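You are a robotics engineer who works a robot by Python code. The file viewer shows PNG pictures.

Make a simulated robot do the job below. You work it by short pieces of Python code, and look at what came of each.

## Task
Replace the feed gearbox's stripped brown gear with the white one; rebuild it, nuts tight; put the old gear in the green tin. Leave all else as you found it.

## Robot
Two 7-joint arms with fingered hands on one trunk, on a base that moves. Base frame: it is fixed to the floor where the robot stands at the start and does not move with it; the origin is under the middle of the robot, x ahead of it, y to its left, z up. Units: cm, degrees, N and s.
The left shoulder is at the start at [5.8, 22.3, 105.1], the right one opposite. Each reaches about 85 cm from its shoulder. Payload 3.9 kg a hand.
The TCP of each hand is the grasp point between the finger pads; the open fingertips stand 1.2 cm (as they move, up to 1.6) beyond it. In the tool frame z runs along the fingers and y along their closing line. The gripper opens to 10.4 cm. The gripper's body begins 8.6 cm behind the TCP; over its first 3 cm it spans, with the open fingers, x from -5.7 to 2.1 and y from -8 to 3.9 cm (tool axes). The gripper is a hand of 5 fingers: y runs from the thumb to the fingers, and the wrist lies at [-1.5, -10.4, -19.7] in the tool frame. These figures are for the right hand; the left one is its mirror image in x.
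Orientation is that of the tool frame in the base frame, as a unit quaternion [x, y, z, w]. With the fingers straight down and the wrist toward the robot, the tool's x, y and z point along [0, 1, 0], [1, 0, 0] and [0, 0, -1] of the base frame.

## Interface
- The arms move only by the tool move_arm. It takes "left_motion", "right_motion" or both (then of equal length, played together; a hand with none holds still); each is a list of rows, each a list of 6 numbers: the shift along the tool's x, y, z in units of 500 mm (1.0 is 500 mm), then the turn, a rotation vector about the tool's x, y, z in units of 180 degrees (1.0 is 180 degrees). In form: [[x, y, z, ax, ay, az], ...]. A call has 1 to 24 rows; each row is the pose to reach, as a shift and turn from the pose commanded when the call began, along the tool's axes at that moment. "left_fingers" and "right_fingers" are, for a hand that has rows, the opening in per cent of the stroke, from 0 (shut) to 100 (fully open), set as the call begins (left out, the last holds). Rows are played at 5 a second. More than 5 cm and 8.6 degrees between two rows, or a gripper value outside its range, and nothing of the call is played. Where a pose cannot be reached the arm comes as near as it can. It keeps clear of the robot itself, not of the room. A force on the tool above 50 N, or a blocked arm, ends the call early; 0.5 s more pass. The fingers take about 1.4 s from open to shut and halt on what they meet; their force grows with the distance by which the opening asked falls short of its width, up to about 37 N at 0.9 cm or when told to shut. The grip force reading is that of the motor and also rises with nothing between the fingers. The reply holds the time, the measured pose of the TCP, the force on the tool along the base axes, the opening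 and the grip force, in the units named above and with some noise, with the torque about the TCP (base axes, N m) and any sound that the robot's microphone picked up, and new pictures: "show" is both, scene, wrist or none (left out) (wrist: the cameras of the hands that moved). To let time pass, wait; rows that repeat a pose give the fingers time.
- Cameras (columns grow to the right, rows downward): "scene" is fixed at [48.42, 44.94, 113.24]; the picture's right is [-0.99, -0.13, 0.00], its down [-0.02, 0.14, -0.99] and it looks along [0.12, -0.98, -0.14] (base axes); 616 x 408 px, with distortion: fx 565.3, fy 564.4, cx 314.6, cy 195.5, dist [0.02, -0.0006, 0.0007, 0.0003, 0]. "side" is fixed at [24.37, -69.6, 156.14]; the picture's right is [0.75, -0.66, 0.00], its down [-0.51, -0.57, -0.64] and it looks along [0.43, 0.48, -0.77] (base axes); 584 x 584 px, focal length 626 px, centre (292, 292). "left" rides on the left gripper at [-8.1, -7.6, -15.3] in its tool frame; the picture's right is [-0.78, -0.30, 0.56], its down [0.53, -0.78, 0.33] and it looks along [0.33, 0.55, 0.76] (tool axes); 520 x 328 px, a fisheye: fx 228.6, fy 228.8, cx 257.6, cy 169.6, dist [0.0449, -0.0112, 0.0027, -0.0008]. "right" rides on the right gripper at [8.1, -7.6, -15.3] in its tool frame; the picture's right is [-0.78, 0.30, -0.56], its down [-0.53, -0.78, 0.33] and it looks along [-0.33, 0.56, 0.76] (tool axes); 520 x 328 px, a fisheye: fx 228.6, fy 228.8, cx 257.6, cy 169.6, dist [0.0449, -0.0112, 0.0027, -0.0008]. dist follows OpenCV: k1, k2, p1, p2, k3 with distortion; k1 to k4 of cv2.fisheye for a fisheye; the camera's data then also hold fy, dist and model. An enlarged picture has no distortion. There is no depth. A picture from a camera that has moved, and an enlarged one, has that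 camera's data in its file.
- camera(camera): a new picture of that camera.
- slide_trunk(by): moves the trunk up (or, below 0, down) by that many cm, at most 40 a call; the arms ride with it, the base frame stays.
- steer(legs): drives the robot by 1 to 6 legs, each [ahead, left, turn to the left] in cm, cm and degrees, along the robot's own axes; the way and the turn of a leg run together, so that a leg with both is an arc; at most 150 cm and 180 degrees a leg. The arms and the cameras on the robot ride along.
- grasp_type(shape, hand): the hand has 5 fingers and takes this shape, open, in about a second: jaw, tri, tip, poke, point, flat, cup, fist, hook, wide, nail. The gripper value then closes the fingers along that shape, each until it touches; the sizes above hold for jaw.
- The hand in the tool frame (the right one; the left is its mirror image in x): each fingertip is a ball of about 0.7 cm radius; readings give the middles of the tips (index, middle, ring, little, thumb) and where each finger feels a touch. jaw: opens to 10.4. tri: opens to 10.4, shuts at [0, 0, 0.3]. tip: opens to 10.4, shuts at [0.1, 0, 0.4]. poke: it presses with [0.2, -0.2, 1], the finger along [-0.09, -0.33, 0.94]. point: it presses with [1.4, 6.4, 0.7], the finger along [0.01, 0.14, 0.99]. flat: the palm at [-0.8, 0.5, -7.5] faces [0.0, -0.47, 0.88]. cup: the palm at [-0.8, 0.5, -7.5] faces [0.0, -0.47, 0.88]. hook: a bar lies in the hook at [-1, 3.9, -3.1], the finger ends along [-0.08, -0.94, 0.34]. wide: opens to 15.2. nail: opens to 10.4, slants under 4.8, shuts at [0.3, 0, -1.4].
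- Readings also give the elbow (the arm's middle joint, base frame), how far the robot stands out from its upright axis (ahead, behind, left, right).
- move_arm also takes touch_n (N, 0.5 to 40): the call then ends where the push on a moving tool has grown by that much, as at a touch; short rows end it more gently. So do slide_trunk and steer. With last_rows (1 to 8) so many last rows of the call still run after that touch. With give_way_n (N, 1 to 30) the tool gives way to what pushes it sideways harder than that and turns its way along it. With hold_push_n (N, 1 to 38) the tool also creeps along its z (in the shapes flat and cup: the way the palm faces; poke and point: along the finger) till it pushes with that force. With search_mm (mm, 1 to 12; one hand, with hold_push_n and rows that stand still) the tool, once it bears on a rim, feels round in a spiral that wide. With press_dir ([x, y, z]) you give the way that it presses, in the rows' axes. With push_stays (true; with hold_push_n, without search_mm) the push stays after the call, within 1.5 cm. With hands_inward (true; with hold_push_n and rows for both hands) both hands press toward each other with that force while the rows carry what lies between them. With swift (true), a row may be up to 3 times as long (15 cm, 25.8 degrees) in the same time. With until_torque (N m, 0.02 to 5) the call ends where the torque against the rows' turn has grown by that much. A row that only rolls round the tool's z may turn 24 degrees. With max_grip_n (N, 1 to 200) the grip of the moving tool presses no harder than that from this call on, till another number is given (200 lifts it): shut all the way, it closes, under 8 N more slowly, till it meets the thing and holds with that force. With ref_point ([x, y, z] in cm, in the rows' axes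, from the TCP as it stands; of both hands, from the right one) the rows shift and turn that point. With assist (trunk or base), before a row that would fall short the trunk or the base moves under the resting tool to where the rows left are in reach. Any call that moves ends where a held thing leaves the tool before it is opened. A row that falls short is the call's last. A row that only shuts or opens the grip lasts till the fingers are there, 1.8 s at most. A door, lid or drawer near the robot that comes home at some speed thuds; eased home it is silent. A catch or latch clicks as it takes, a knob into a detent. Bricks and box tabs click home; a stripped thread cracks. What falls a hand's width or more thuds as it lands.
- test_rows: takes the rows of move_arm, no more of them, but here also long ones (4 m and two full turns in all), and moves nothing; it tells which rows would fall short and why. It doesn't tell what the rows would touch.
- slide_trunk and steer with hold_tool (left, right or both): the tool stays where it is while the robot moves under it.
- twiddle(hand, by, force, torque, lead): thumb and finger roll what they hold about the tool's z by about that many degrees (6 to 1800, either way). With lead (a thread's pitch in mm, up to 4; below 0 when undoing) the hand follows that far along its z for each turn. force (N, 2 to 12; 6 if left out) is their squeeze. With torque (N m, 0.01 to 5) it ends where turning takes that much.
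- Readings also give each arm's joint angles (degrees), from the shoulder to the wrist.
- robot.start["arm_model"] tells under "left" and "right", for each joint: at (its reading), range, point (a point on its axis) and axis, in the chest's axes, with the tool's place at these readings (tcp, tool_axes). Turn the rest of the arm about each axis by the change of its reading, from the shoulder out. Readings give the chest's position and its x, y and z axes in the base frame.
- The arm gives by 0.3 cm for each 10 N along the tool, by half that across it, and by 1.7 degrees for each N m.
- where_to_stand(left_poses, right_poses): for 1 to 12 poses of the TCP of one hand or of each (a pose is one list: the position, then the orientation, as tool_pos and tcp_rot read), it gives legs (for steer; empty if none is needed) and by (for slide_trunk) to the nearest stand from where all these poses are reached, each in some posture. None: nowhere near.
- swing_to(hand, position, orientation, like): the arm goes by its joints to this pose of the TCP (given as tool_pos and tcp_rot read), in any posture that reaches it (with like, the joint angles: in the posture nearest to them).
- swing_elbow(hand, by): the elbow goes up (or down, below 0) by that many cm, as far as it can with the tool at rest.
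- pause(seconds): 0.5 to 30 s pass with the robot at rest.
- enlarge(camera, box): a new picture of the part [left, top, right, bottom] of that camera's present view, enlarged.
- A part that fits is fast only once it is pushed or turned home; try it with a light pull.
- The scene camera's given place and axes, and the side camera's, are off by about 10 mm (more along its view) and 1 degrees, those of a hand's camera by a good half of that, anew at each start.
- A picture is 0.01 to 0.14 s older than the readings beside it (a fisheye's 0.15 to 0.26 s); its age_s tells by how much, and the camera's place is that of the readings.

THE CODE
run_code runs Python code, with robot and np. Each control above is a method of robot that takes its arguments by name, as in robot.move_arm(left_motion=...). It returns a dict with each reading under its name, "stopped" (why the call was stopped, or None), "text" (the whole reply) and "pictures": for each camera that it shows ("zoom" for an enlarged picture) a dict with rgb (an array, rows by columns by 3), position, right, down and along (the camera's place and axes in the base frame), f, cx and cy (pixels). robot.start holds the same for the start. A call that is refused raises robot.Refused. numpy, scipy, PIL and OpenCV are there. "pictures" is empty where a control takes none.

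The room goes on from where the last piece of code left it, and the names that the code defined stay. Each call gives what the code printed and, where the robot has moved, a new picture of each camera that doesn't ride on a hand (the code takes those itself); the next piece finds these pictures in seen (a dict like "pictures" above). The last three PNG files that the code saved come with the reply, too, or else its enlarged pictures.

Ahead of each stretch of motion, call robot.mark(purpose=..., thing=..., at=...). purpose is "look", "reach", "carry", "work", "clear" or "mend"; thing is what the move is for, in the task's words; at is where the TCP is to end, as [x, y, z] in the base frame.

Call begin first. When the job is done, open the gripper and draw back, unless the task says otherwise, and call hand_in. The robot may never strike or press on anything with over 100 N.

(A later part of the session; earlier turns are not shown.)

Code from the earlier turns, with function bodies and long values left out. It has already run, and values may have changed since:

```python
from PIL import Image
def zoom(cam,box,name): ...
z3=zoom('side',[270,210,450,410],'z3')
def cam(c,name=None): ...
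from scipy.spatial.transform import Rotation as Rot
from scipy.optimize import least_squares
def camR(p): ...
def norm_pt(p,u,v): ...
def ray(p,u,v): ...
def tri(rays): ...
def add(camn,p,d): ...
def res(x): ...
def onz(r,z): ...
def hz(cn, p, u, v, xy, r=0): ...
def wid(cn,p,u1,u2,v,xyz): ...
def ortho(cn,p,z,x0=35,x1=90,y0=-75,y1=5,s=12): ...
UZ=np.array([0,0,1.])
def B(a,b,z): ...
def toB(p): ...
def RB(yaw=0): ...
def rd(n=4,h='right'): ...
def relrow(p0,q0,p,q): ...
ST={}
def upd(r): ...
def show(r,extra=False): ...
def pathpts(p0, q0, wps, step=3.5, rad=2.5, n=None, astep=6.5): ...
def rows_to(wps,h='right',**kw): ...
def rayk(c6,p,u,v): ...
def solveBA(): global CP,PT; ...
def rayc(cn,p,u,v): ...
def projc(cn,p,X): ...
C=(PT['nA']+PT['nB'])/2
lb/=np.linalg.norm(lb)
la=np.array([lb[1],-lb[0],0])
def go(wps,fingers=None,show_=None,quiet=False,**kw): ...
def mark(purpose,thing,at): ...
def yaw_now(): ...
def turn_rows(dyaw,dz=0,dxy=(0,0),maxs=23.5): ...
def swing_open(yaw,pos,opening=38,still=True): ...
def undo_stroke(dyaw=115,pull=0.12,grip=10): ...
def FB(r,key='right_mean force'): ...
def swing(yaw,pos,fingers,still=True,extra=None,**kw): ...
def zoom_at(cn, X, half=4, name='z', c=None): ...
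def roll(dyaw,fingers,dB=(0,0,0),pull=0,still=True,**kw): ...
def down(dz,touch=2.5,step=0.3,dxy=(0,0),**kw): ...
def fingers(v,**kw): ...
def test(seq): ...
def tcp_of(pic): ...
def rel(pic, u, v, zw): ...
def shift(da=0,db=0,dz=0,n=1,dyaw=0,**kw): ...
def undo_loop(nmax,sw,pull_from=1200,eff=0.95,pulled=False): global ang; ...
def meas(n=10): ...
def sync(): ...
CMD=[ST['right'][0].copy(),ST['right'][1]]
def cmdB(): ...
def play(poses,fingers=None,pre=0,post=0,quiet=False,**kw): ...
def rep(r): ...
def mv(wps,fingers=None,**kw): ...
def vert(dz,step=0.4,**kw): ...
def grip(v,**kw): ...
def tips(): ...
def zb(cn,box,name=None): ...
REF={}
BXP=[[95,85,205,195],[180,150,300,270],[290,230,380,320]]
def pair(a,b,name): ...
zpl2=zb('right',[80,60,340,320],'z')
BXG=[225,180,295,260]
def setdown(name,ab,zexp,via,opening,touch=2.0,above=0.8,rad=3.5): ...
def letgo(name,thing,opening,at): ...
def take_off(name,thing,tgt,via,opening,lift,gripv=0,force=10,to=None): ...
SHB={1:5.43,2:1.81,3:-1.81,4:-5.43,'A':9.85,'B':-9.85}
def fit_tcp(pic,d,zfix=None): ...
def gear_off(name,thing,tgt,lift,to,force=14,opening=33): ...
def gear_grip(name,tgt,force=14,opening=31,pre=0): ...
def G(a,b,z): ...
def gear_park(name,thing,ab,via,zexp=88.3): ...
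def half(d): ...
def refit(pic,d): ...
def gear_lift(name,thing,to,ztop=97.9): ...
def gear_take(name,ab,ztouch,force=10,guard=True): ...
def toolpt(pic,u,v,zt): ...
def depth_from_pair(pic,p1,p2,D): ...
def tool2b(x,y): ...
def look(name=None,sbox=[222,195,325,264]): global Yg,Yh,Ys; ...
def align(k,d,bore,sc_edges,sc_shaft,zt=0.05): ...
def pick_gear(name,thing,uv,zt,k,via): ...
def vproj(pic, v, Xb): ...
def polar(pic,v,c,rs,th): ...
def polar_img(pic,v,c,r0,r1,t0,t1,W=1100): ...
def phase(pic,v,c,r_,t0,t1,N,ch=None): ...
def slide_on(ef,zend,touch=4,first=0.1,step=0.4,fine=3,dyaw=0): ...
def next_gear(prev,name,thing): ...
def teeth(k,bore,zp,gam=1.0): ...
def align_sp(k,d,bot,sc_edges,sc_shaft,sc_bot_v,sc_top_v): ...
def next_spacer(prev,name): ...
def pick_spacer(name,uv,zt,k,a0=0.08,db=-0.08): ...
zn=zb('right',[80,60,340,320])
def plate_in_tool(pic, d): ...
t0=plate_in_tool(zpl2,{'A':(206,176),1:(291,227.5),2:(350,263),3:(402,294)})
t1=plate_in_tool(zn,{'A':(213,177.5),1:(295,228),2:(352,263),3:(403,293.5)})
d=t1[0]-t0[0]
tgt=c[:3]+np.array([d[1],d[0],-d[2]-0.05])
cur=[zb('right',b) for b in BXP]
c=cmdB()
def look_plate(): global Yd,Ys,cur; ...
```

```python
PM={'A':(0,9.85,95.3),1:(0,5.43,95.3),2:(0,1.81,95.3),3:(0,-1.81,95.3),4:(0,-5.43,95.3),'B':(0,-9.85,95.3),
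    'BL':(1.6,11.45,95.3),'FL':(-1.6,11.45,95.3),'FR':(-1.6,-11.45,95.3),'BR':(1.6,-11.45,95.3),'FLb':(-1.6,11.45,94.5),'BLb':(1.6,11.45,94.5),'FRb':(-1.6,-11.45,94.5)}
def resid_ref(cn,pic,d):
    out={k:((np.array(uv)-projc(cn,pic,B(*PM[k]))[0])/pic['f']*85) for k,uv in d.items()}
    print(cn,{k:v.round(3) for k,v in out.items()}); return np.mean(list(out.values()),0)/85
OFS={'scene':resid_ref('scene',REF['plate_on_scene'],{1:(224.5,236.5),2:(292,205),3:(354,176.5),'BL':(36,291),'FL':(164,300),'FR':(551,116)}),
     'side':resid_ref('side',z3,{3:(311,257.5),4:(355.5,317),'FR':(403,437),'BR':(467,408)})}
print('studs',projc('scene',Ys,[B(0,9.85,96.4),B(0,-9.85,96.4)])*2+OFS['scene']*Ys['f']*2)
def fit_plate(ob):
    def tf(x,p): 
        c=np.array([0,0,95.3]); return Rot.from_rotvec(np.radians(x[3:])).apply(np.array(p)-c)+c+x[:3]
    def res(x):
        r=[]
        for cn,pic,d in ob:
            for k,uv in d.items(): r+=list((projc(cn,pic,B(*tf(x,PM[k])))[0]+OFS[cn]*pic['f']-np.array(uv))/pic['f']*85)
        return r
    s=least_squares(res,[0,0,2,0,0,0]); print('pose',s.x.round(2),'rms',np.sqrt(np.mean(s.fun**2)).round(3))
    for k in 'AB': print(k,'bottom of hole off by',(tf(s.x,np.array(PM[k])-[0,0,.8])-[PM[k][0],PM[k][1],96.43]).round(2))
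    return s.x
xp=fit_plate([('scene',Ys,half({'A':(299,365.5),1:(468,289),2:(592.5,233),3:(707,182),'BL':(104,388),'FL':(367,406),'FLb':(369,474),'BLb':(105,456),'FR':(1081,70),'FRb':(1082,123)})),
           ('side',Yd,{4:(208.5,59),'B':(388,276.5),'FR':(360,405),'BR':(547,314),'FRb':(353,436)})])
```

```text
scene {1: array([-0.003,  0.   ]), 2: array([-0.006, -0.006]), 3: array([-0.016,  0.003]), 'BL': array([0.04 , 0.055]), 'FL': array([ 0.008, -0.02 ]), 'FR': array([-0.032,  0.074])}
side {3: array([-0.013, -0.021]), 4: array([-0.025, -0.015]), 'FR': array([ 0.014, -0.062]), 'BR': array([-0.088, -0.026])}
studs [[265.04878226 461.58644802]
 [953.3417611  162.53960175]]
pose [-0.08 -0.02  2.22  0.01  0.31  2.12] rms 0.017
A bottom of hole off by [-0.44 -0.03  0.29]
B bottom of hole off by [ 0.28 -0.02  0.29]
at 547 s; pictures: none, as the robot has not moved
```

```python
c=cmdB()
r=play([(B(c[0]+0.04,c[1]+0.01,c[2]-0.03),RB(-1.06)),(B(c[0]+0.08,c[1]+0.02,c[2]-0.08),RB(-2.12))],post=1,touch_n=3)
look_plate()
```

```text
t 548.6 cmd [ 2.300e-01 -8.000e-02  9.742e+01 -2.120e+00] meas [ 0.33 -0.1  97.37] [ 0.1 -0.3 -2.1] F [-0.8  0.3 -1.2] T [-0.01 -0.01 -0.01] w 2.62 g 16.7 
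      touch [[0.81, 1.28, 0.39], [-0.84, 1.36, 0.25], None, None, [-0.13, -1.89, 0.3]]
at 549 s; pictures: scene, side, p0.png, p2.png, p1.png
```

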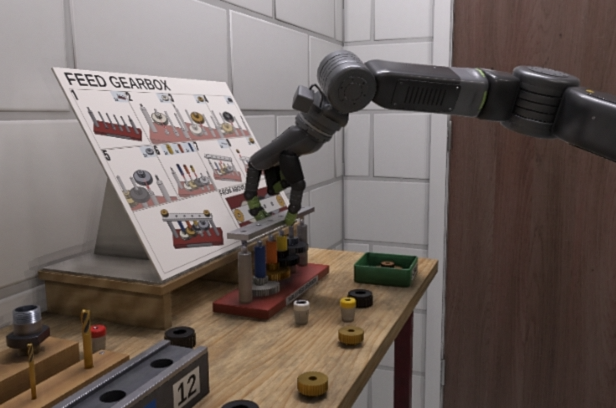

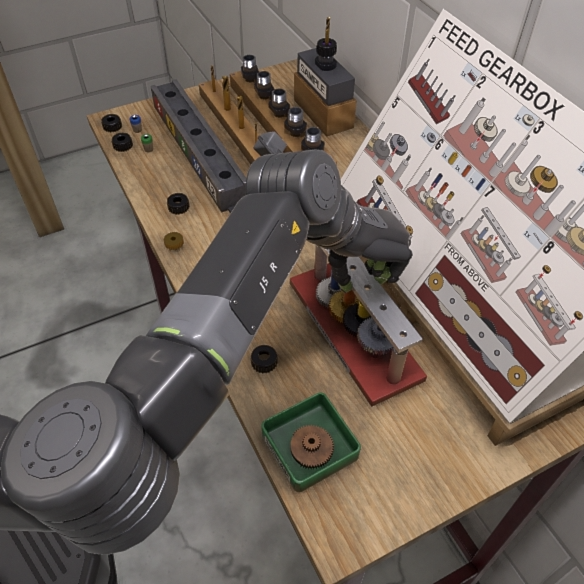

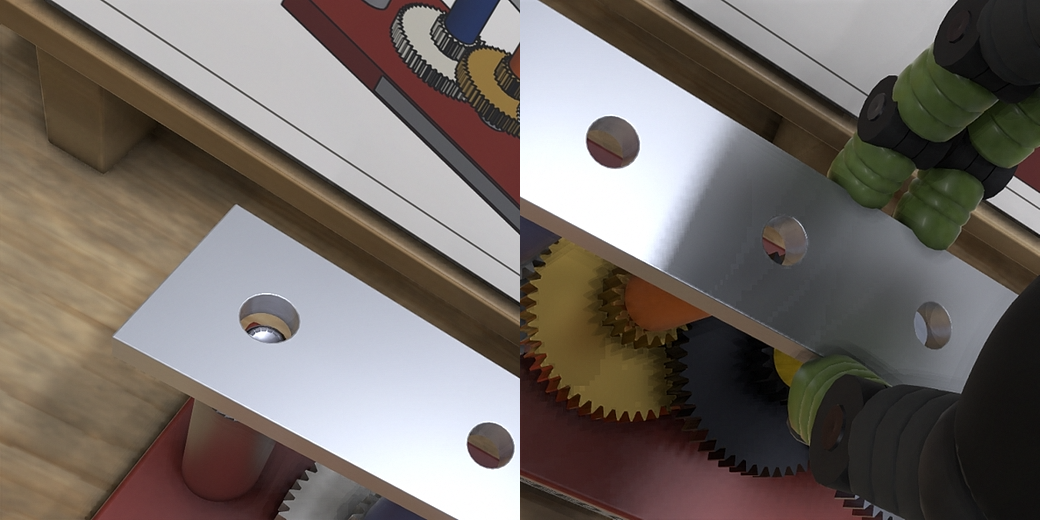

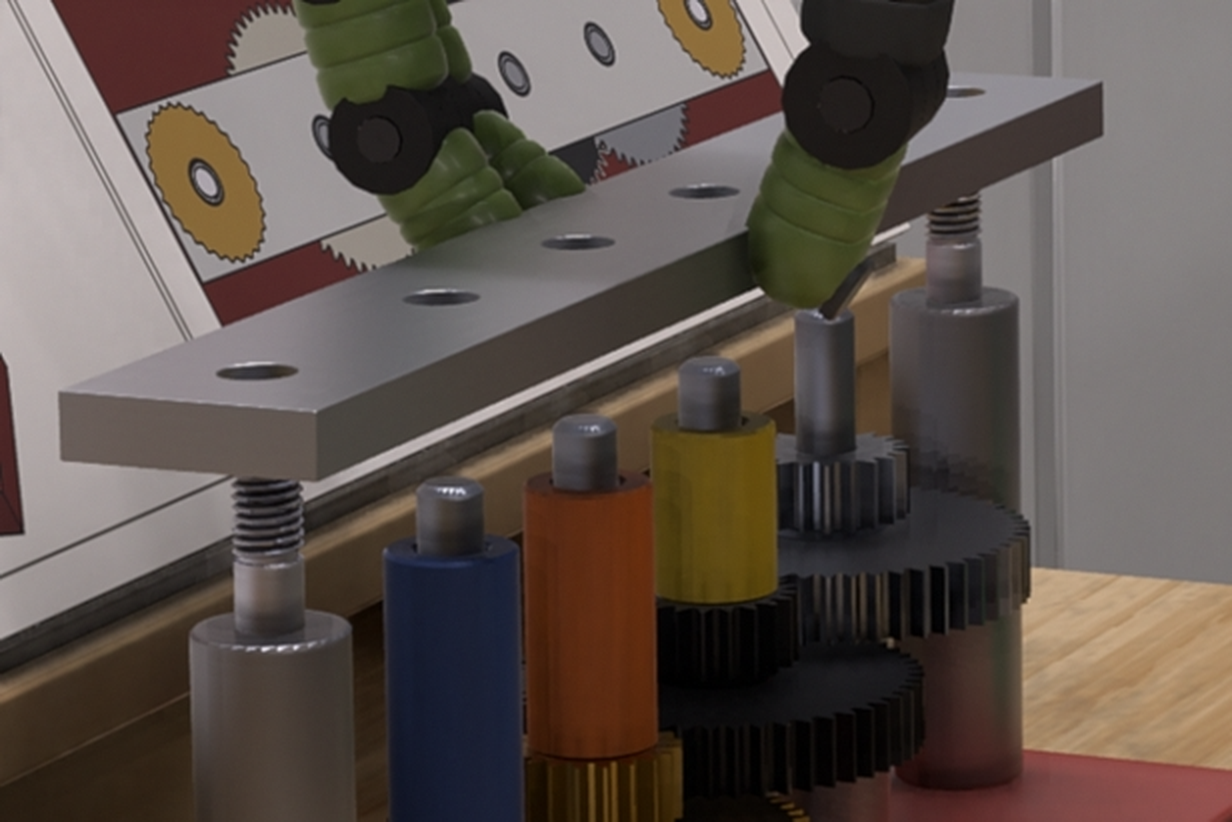

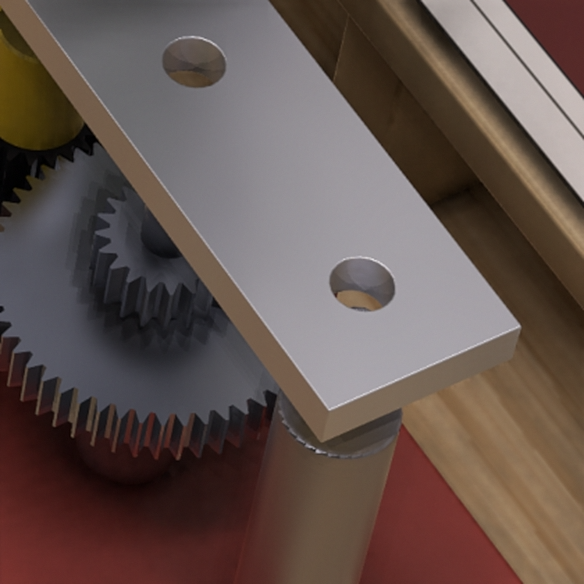

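```python
xp=fit_plate([('scene',Ys,half({'A':(257.5,370.5),1:(442,297),2:(578,242),3:(704.5,191),'BL':(60,393),'FL':(317,411),'FLb':(319,479),'BLb':(61,461),'FR':(1102,81),'FRb':(1103,134)})),
           ('side',Yd,{4:(194.5,61.5),'B':(362.5,283.5),'FR':(328,412),'BR':(520,327),'FRb':(322,443)})])
if np.linalg.norm(xp[:2])<0.2 and abs(xp[5])<0.5:
    r=slide_on(xp[:2]*0.6,94.8,touch=6,first=0.05,step=0.2,fine=0,dyaw=-xp[5]*0.8); tips()
    look_plate()
```

```text
pose [-0.01  0.09  2.13  0.15  0.66 -0.14] rms 0.019
A bottom of hole off by [0.   0.1  0.22]
B bottom of hole off by [-0.04  0.1   0.17]
t 552.2 cmd [ 3.100e-01 -7.000e-02  9.512e+01 -2.140e+00] meas [ 3.100e-01 -7.000e-02  9.512e+01] [ 0.1 -0.3 -2.1] F [ 0.3  0.6 -1.5] T [-0.02 -0.01  0.  ] w 2.64 g 16.1 STOP stopped in row 14 (right hand): the force on the tool changed by as much as was asked; the commanded pose now lies on the row's line, as far along as 
      touch [[0.89, 1.32, 0.4], [-1.0, 1.36, 0.31], None, None, [-0.06, -1.78, 0.34]]
[[0.94, 1.86, 0.46], [-1.04, 1.77, 0.24], [-2.46, -0.43, -6.65], [-3.67, -0.53, -7.11], [-0.12, -2.27, 0.33]]
at 552 s; pictures: scene, side, p0.png, p2.png, p1.png
```

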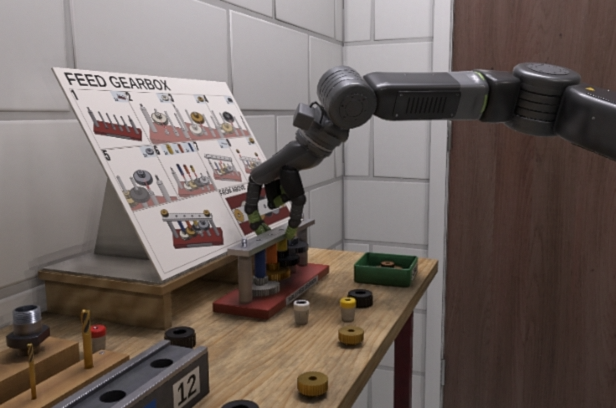

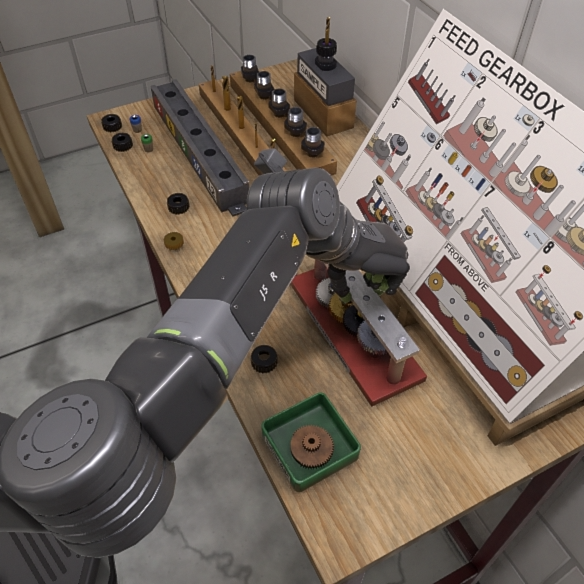

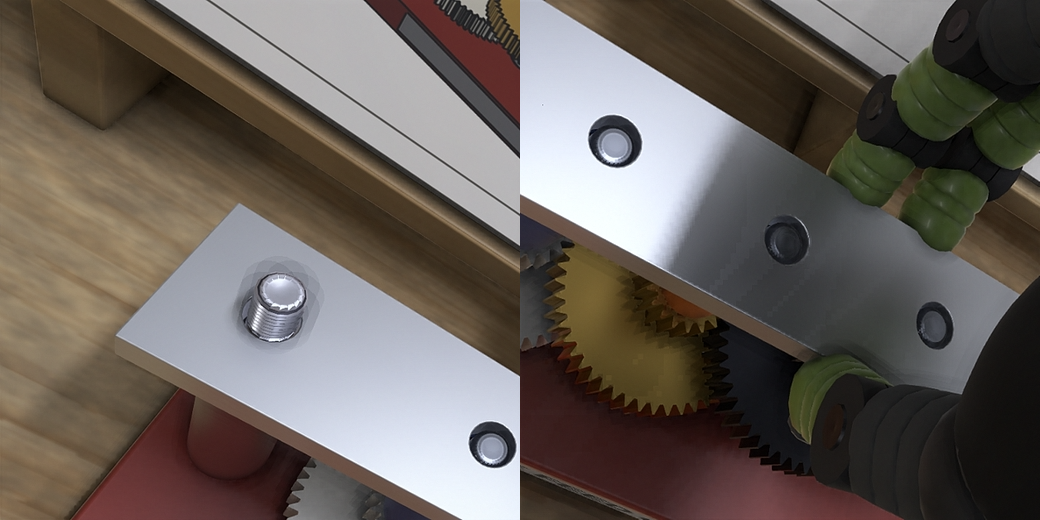

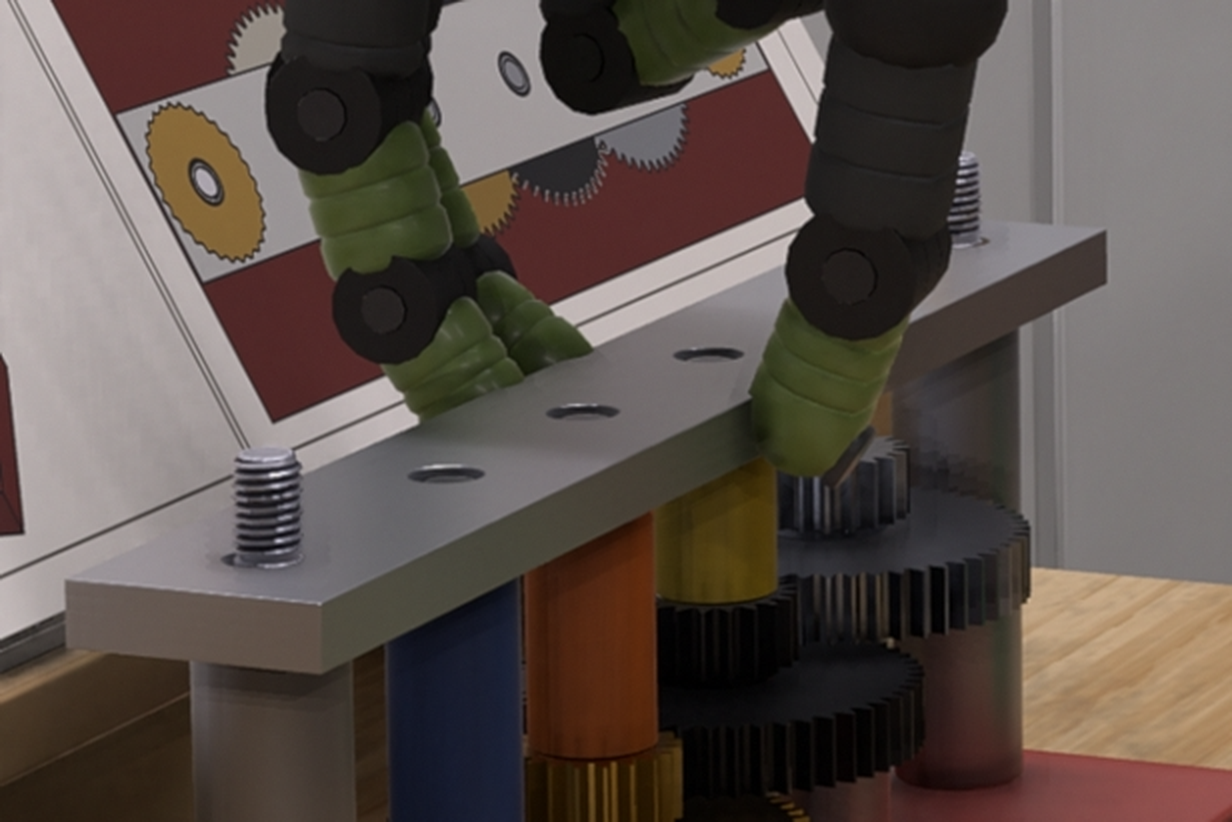

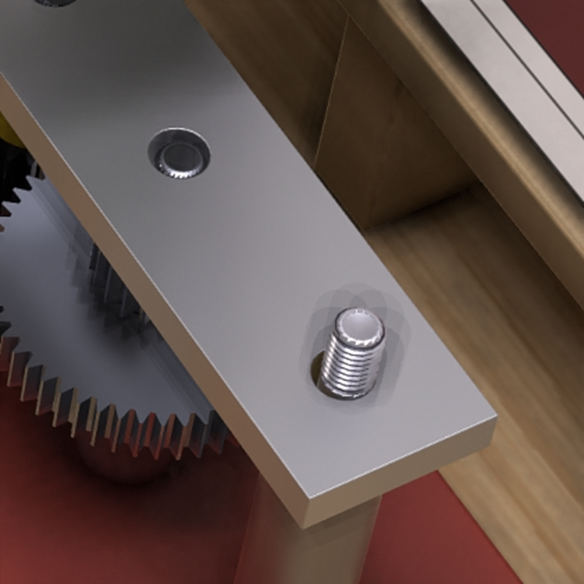

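```python
mark('clear','top plate of the gearbox',B(0.2,0,99))
r=grip(43)
mark('reach','near nut of the gearbox',B(-16.15,14.38,87.6))
c=cmdB(); p0,q0=CMD
poses=[(p0+UZ*dz,q0) for dz in (0.7,2.0)]
poses+=pathpts(poses[-1][0],q0,[(p0+UZ*4.5,q0),(B(-16.15,14.35,97),RB(55)),(B(-16.15,14.35,89.0),RB(55))],rad=3,step=3)
r=play(poses,fingers=43)
Y=zb('right',BXG,'p0'); print(toB(tcp_of(Y)[0]).round(2)); s=zb('scene',[222,200,325,269]); pair(REF['plate_on_scene'],s,'p2')
```

```text
t 553.7 cmd [ 0.24 -0.14 95.12 -2.01] meas [ 2.700e-01 -3.000e-02  9.508e+01] [ 0.1 -0.3 -2.1] F [ 0.3 -0.4  0.2] T [-0.02 -0.04  0.  ] w 4.53 g 0.1 
t 557.4 cmd [-16.15  14.35  89.    55.  ] meas [-15.99  14.52  89.05] [-0.2 -0.1 54.7] F [0.1 0.5 0. ] T [ 0.01 -0.03 -0.02] w 4.54 g 0.1 
[-16.12  14.53  89.1 ]
at 557 s; pictures: scene, side, p0.png, p2.png
```

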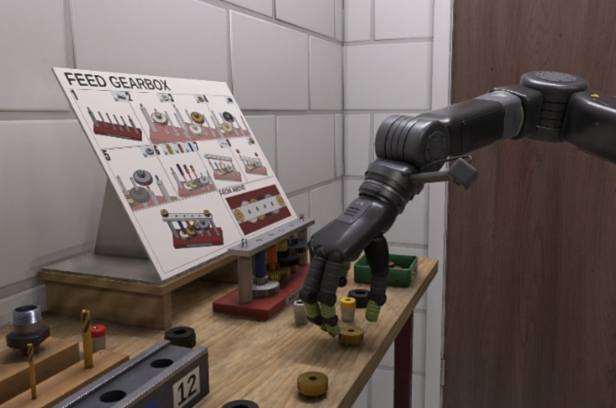

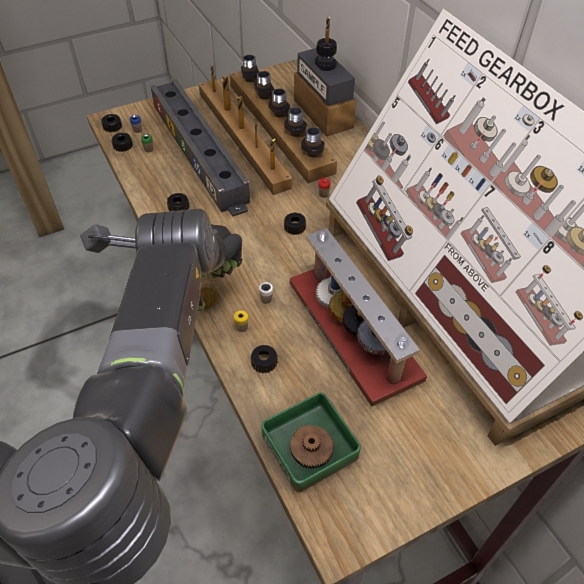

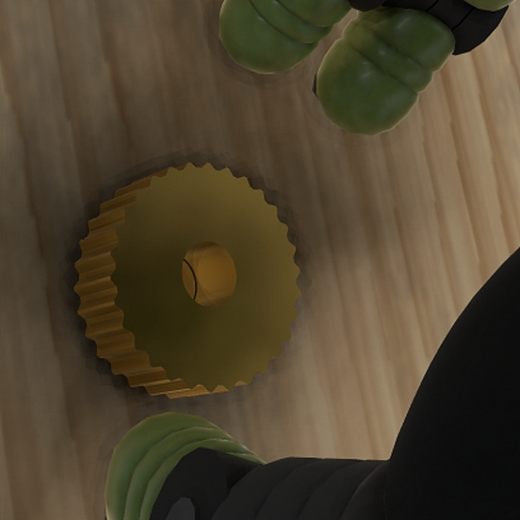

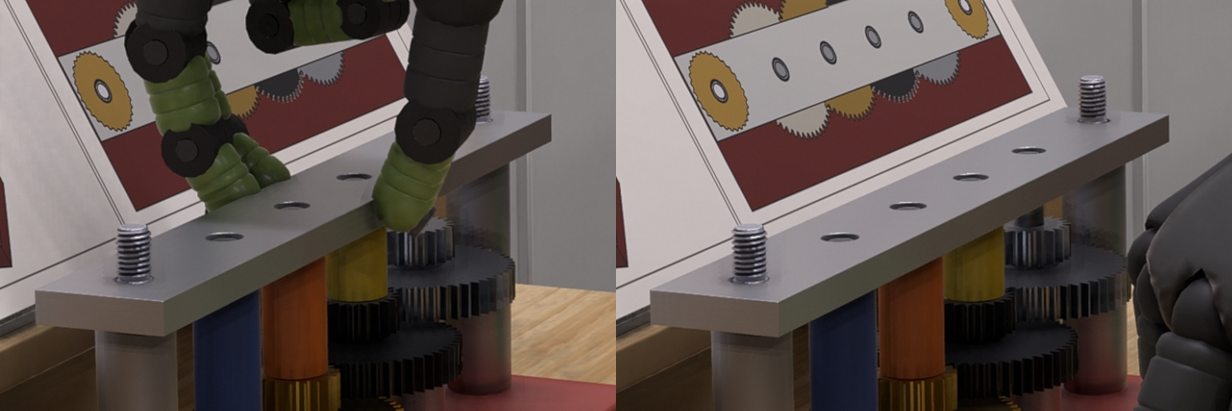

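```python
def t2b(x,y):
    v=CMD[1].apply([x,y,0]); return np.array([v@la,v@lb])
def pick_nut(thing,uv,zt,k,yaw,a0):
    tp=toolpt(Y,*uv,zt); print('tool pt',tp.round(2))
    c=cmdB(); ab=c[:2]+t2b(tp[0],tp[1]+0.05); q=CMD[1]
    zg=c[2]-zt-0.1
    r=play([(B(*ab,c[2]-(c[2]-zg)*f),q) for f in (0.3,0.75,1)],quiet=True)
    r=play([],fingers=0,pre=2,max_grip_n=10); tips()
    tc=r.get('right_touch') or [None]*5
    if not all(tc[i] is not None for i in (0,1,4)): return False
    mark('carry',thing,B(0,SHB[k],97.2))
    r=mv([(B(*ab,97),q),B(-3,SHB[k]+2,101),B(a0,SHB[k],101),(B(a0,SHB[k],98.2),RB(yaw))],rad=3,step=3,post=1)
    look(sbox=[255,190,325,237] if k=='B' else [210,215,280,262]); return True
ok=pick_nut('near nut of the gearbox',(209,273),1.37,'B',55,0.0)
```

```text
tool pt [-0.14 -0.18  1.37]
t 560.2 cmd [-16.11  14.16  87.53  55.  ] meas [-16.01  14.34  87.51] [-0.1 -0.2 54.5] F [0.  0.1 0.2] T [ 0.01  0.   -0.02] w 2.09 g 7.2 
      touch [[0.64, 1.15, 0.39], [-0.56, 1.18, 0.38], None, None, [0.15, -1.47, 0.23]]
[[0.95, 1.62, 0.43], [-0.88, 1.74, 0.48], [-2.49, -0.77, -5.89], [-3.6, -0.78, -6.31], [0.03, -2.02, 0.33]]
t 563.2 cmd [-6.94 -1.07 99.78 54.67] meas [-6.94 -1.07 99.78] [ 0.2 -0.3 54.7] F [-0.5 -0.2 -0.5] T [-0.01  0.02 -0.03] w 0.64 g 0.0 STOP stopped in row 13 (right hand): the held thing left the tool; the commanded pose is now the measured one
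       heard thud
at 563 s; pictures: scene, side, p0.png, p1.png, p2.png
```

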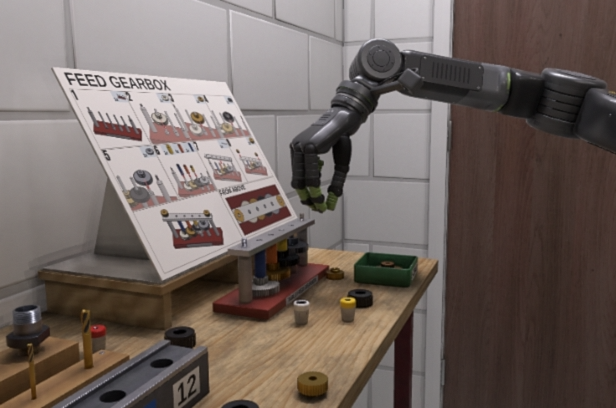

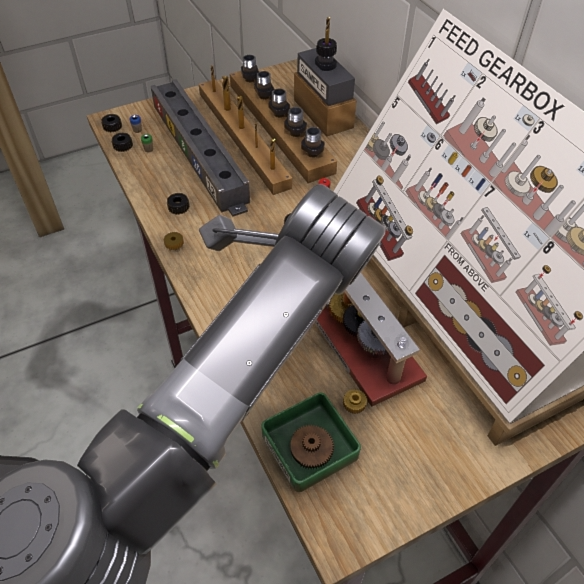

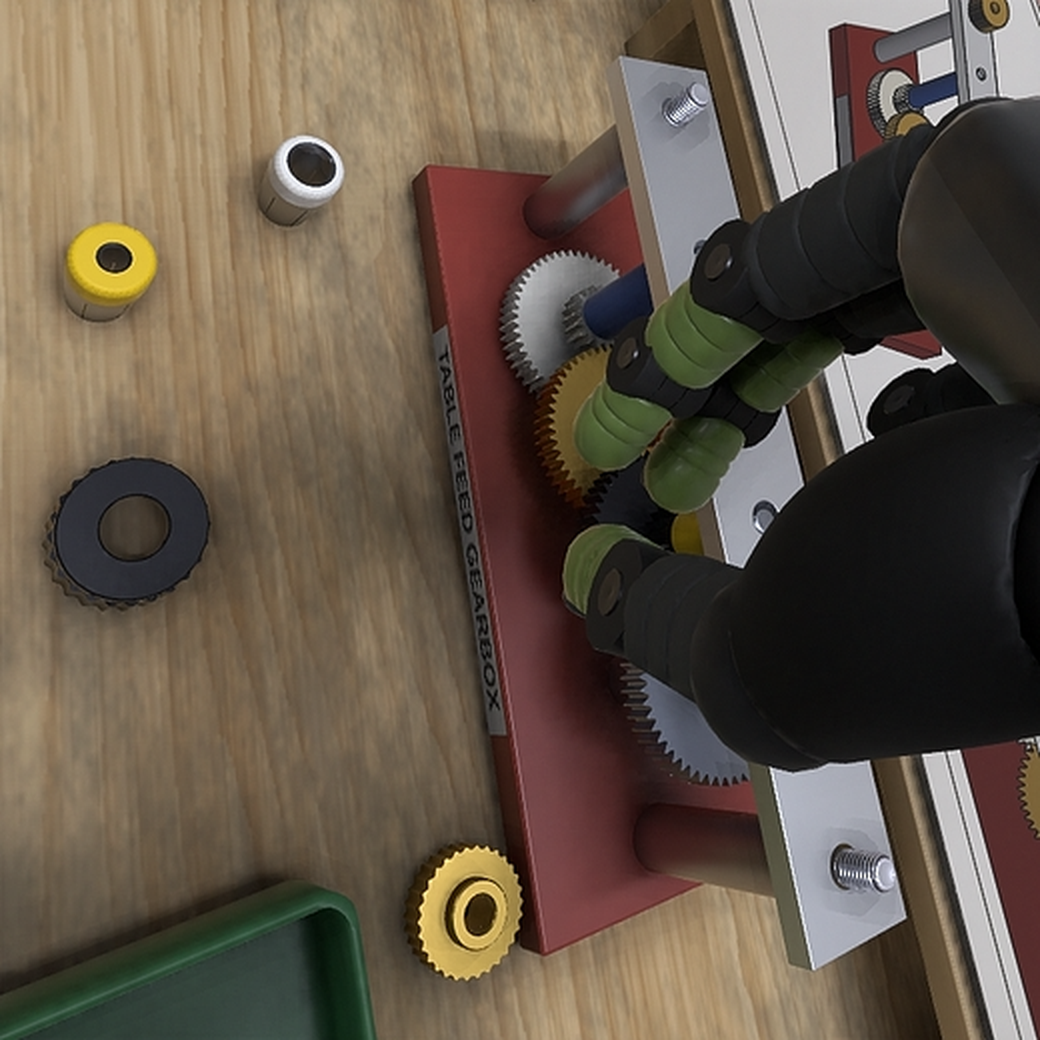

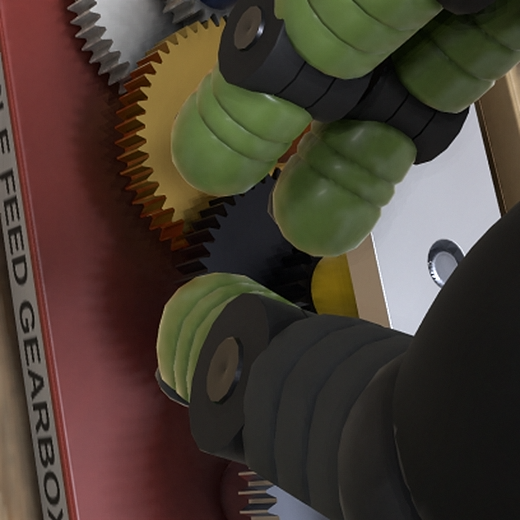

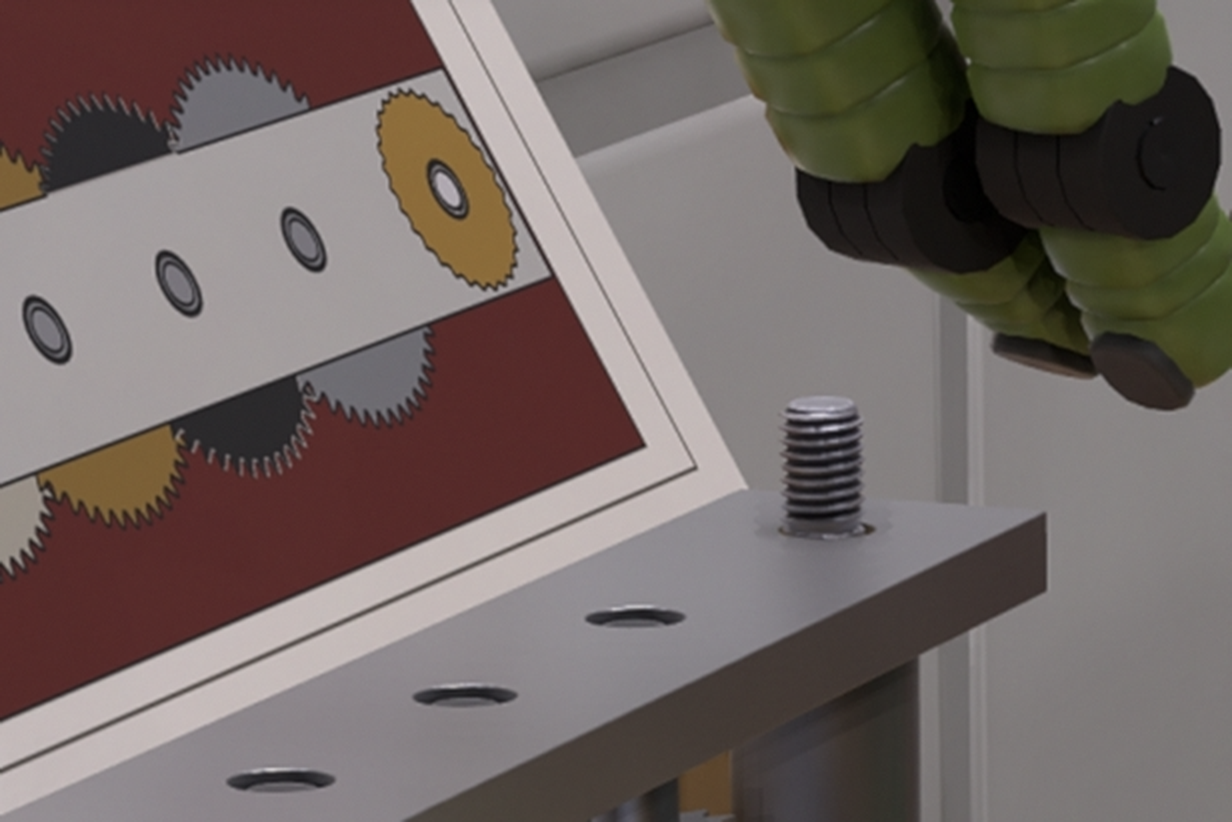

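```python
zf=zoom('side',[330,375,385,430],'zf'); zg=zoom('scene',[310,255,365,292],'zg')
x,e=tri([rayc('right',Yh,480/2,913/2),rayc('side',seen['side'],356,398)]); print(toB(x).round(2),e)
def RL(yaw,lean):
    # lean>0: the hand's top tips toward tool +x (camera side down)
    return RB(yaw)*Rot.from_rotvec([0,-np.radians(lean),0])
print('z axis at yaw 90 lean 90',np.array([la,lb,UZ])@RL(90,90).apply([0,0,1]).round(2),'x',np.array([la,lb,UZ])@RL(90,90).apply([1,0,0]).round(2))
def testq(seq):
    p0,q0=ST['right']
    t=robot.test_rows(right_motion=[relrow(p0,q0,p,q) for p,q in seq]); print(t['text'].split('\nright fingertips')[0][:420])
for yaw in (60,75,90):
    print('L',yaw); testq([(B(-11.5,18,94),RL(yaw,0))]+[(B(-11.5,18,88),RL(yaw,l)) for l in (0,15,30,45,60,70,80,90)])
for yaw in (90,):
    print('R',yaw); testq([(B(-11,-23,94),RL(yaw,0))]+[(B(-11,-23,88),RL(yaw,l)) for l in (0,15,30,45,60,70,80,90)])
print('pick'); testq([(B(-6.1,-10.3,94),RL(-60,0)),(B(-6.1,-10.3,87.3),RL(-60,0)),(B(-8.3,-3,87.3),RL(-60,0))])
```

```text
zf (584, 584, 3) {'position': array([ 24.37, -69.6 , 156.14]), 'right': array([ 0.7471, -0.6647,  0.    ]), 'down': array([-0.5109, -0.5742, -0.6398]), 'along': array([ 0.4253,  0.478 , -0.7686]), 'f': 6642.5, 'cx': -403.5, 'cy': -881.3, 'age_s': 0.037}
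zg (411, 616, 3) {'position': array([ 48.42,  44.94, 113.24]), 'right': array([-0.992 , -0.1263,  0.    ]), 'down': array([-0.0181,  0.1424, -0.9896]), 'along': array([ 0.125 , -0.9817, -0.1435]), 'f': 6269.4, 'cx': 53.9, 'cy': -660.1, 'age_s': 0.022}
[-5.55 -9.95 87.47] [np.float64(0.09903628111678406), np.float64(0.09903628111678113)]
z axis at yaw 90 lean 90 [0.99924911 0.0011037  0.        ] x [ 0.  0. -1.]
L 60
right hand would fall short: row 8, 9 (row 8: joint 1, 2 at its end (1 is at the shoulder); short by 0.2 cm and 11.0 degrees; another posture of the arm reaches the last pose; with assist the robot looks for a place from which the rows are in reach)
L 75
every row is in reach
L 90
every row is in reach
R 90
every row is in reach
pick
every row is in reach
at 563 s; pictures: scene, side, zf.png, zg.png
```

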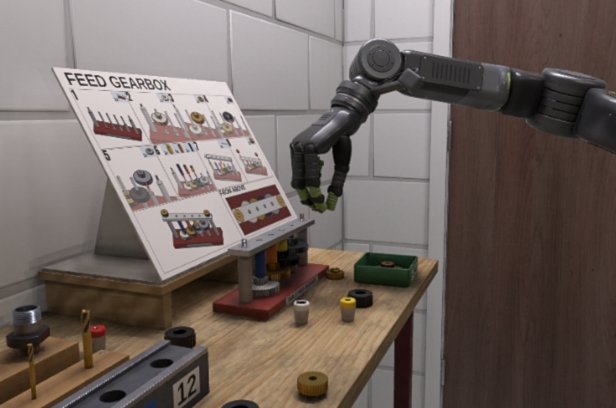

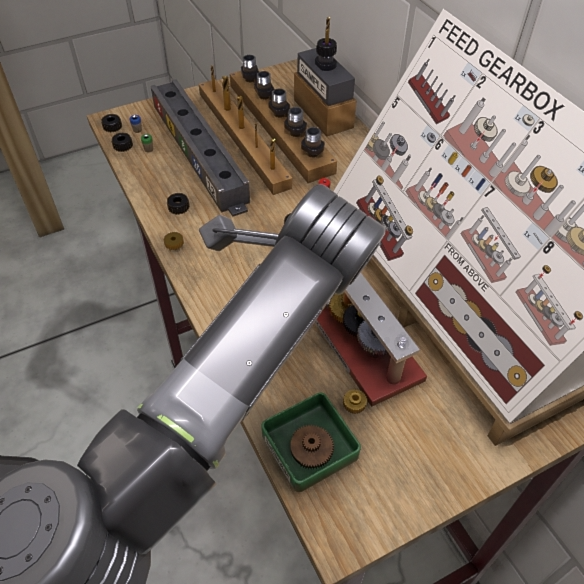

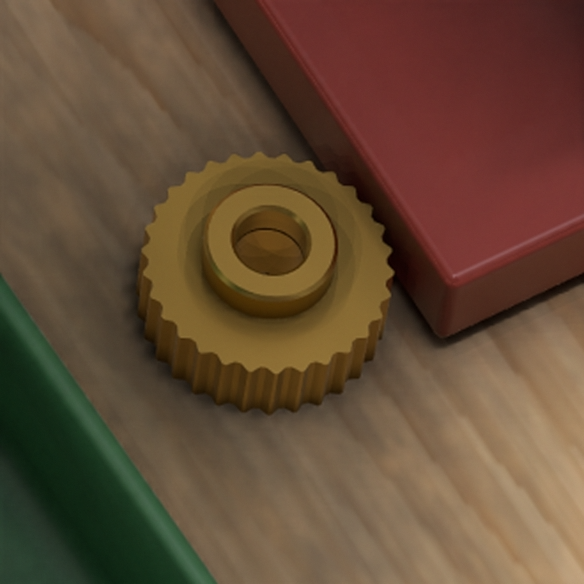

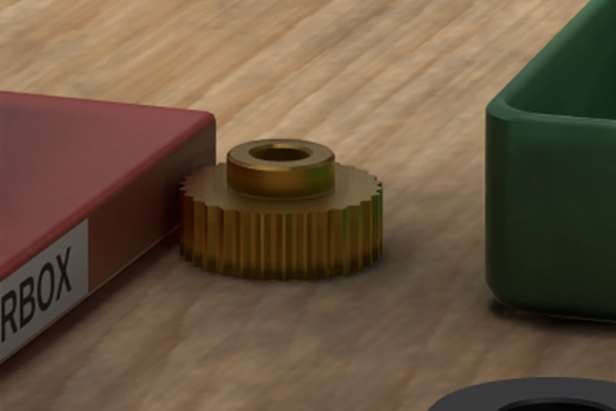

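```python
import inspect
print(CMD, cmdB())
```

```text
[array([ 58.07, -36.32,  99.78]), Rotation.from_matrix(array([[-0.65228424,  0.75797032,  0.00250155],
                            [ 0.75797032,  0.65226624,  0.00545302],
                            [ 0.00250155,  0.00545302, -0.999982  ]]))] [-6.94 -1.07 99.78  0.22 -0.28 54.67]
at 563 s; pictures: none, as the robot has not moved
```

```python
ps=robot.camera(camera='side')['pictures']['side']; Image.fromarray(ps['rgb']).resize((1168,1168),Image.LANCZOS).save('p0.png')
z1=zoom_at('side',B(-6,-10,87),half=7,name=None); Image.fromarray(z1['rgb']).resize((1168,1168),Image.LANCZOS).save('p1.png')
ph=robot.camera(camera='right')['pictures']['right']; Image.fromarray(ph['rgb']).resize((1300,820),Image.LANCZOS).save('p2.png')
print(C,la,lb)
print(ST['r']['text'])
```

```text
[ 65.0628819 -36.9600346   0.       ] [ 0.97046244 -0.24125225  0.        ] [0.24125225 0.97046244 0.        ]
t: 563.2
left_tool_pos: [30.97, 20.35, 104.15]
left_tcp_rot: [0.707, 0.707, 0.0, -0.001]
left_force: [-0.2, -0.7, -0.2]
left_ft_torque: [-0.01, -0.01, 0.02]
left_gripper_width: 10.36
left_grasp_force: 0.1
left_shape: jaw
left_fingertips: [[-0.56, 5.85, 0.32], [1.1, 5.89, 0.39], [2.77, 5.98, 0.02], [4.27, 5.74, -1.92], [0.0, -5.93, 0.2]]
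left_joint angles: [133.3, 62.4, -67.5, 142.1, -75.7, 103.1, -99.0]
left_elbow: [19.77, 50.44, 114.33]
right_tool_pos: [58.07, -36.32, 99.78]
right_tcp_rot: [0.417, 0.909, 0.003, 0.0]
right_force: [-0.5, -0.1, -0.5]
right_ft_torque: [-0.01, 0.02, -0.03]
right_gripper_width: 0.64
right_grasp_force: 0.0
right_shape: tri
right_fingertips: [[0.9, 1.05, 0.39], [-0.78, 0.99, 0.43], [-2.5, -0.72, -5.55], [-3.58, -0.93, -6.23], [0.0, -1.27, 0.25]]
right_joint angles: [-45.7, 120.6, 65.6, 75.7, 122.2, -66.5, -29.0]
right_elbow: [21.65, -49.5, 114.16]
right joints allow a turn about the tool's z of: [140.0, -60.0]
trunk travel left (down, up): [-16.9, 22.2]
robot x, y, heading: [-0.07, -0.1, 0.2]
stands out: [63.8, 42.6, 57.3, 56.6]
chest position: [2.17, 0.09, 104.99]
chest axes: [[0.9844, 0.0, -0.176], [0.0, 1.0, 0.0001], [0.176, -0.0001, 0.9844]]
heard: thud
stopped in row 13 (right hand): the held thing left the tool; the commanded pose is now the measured one
at 563 s; pictures: p0.png, p1.png, p2.png
```

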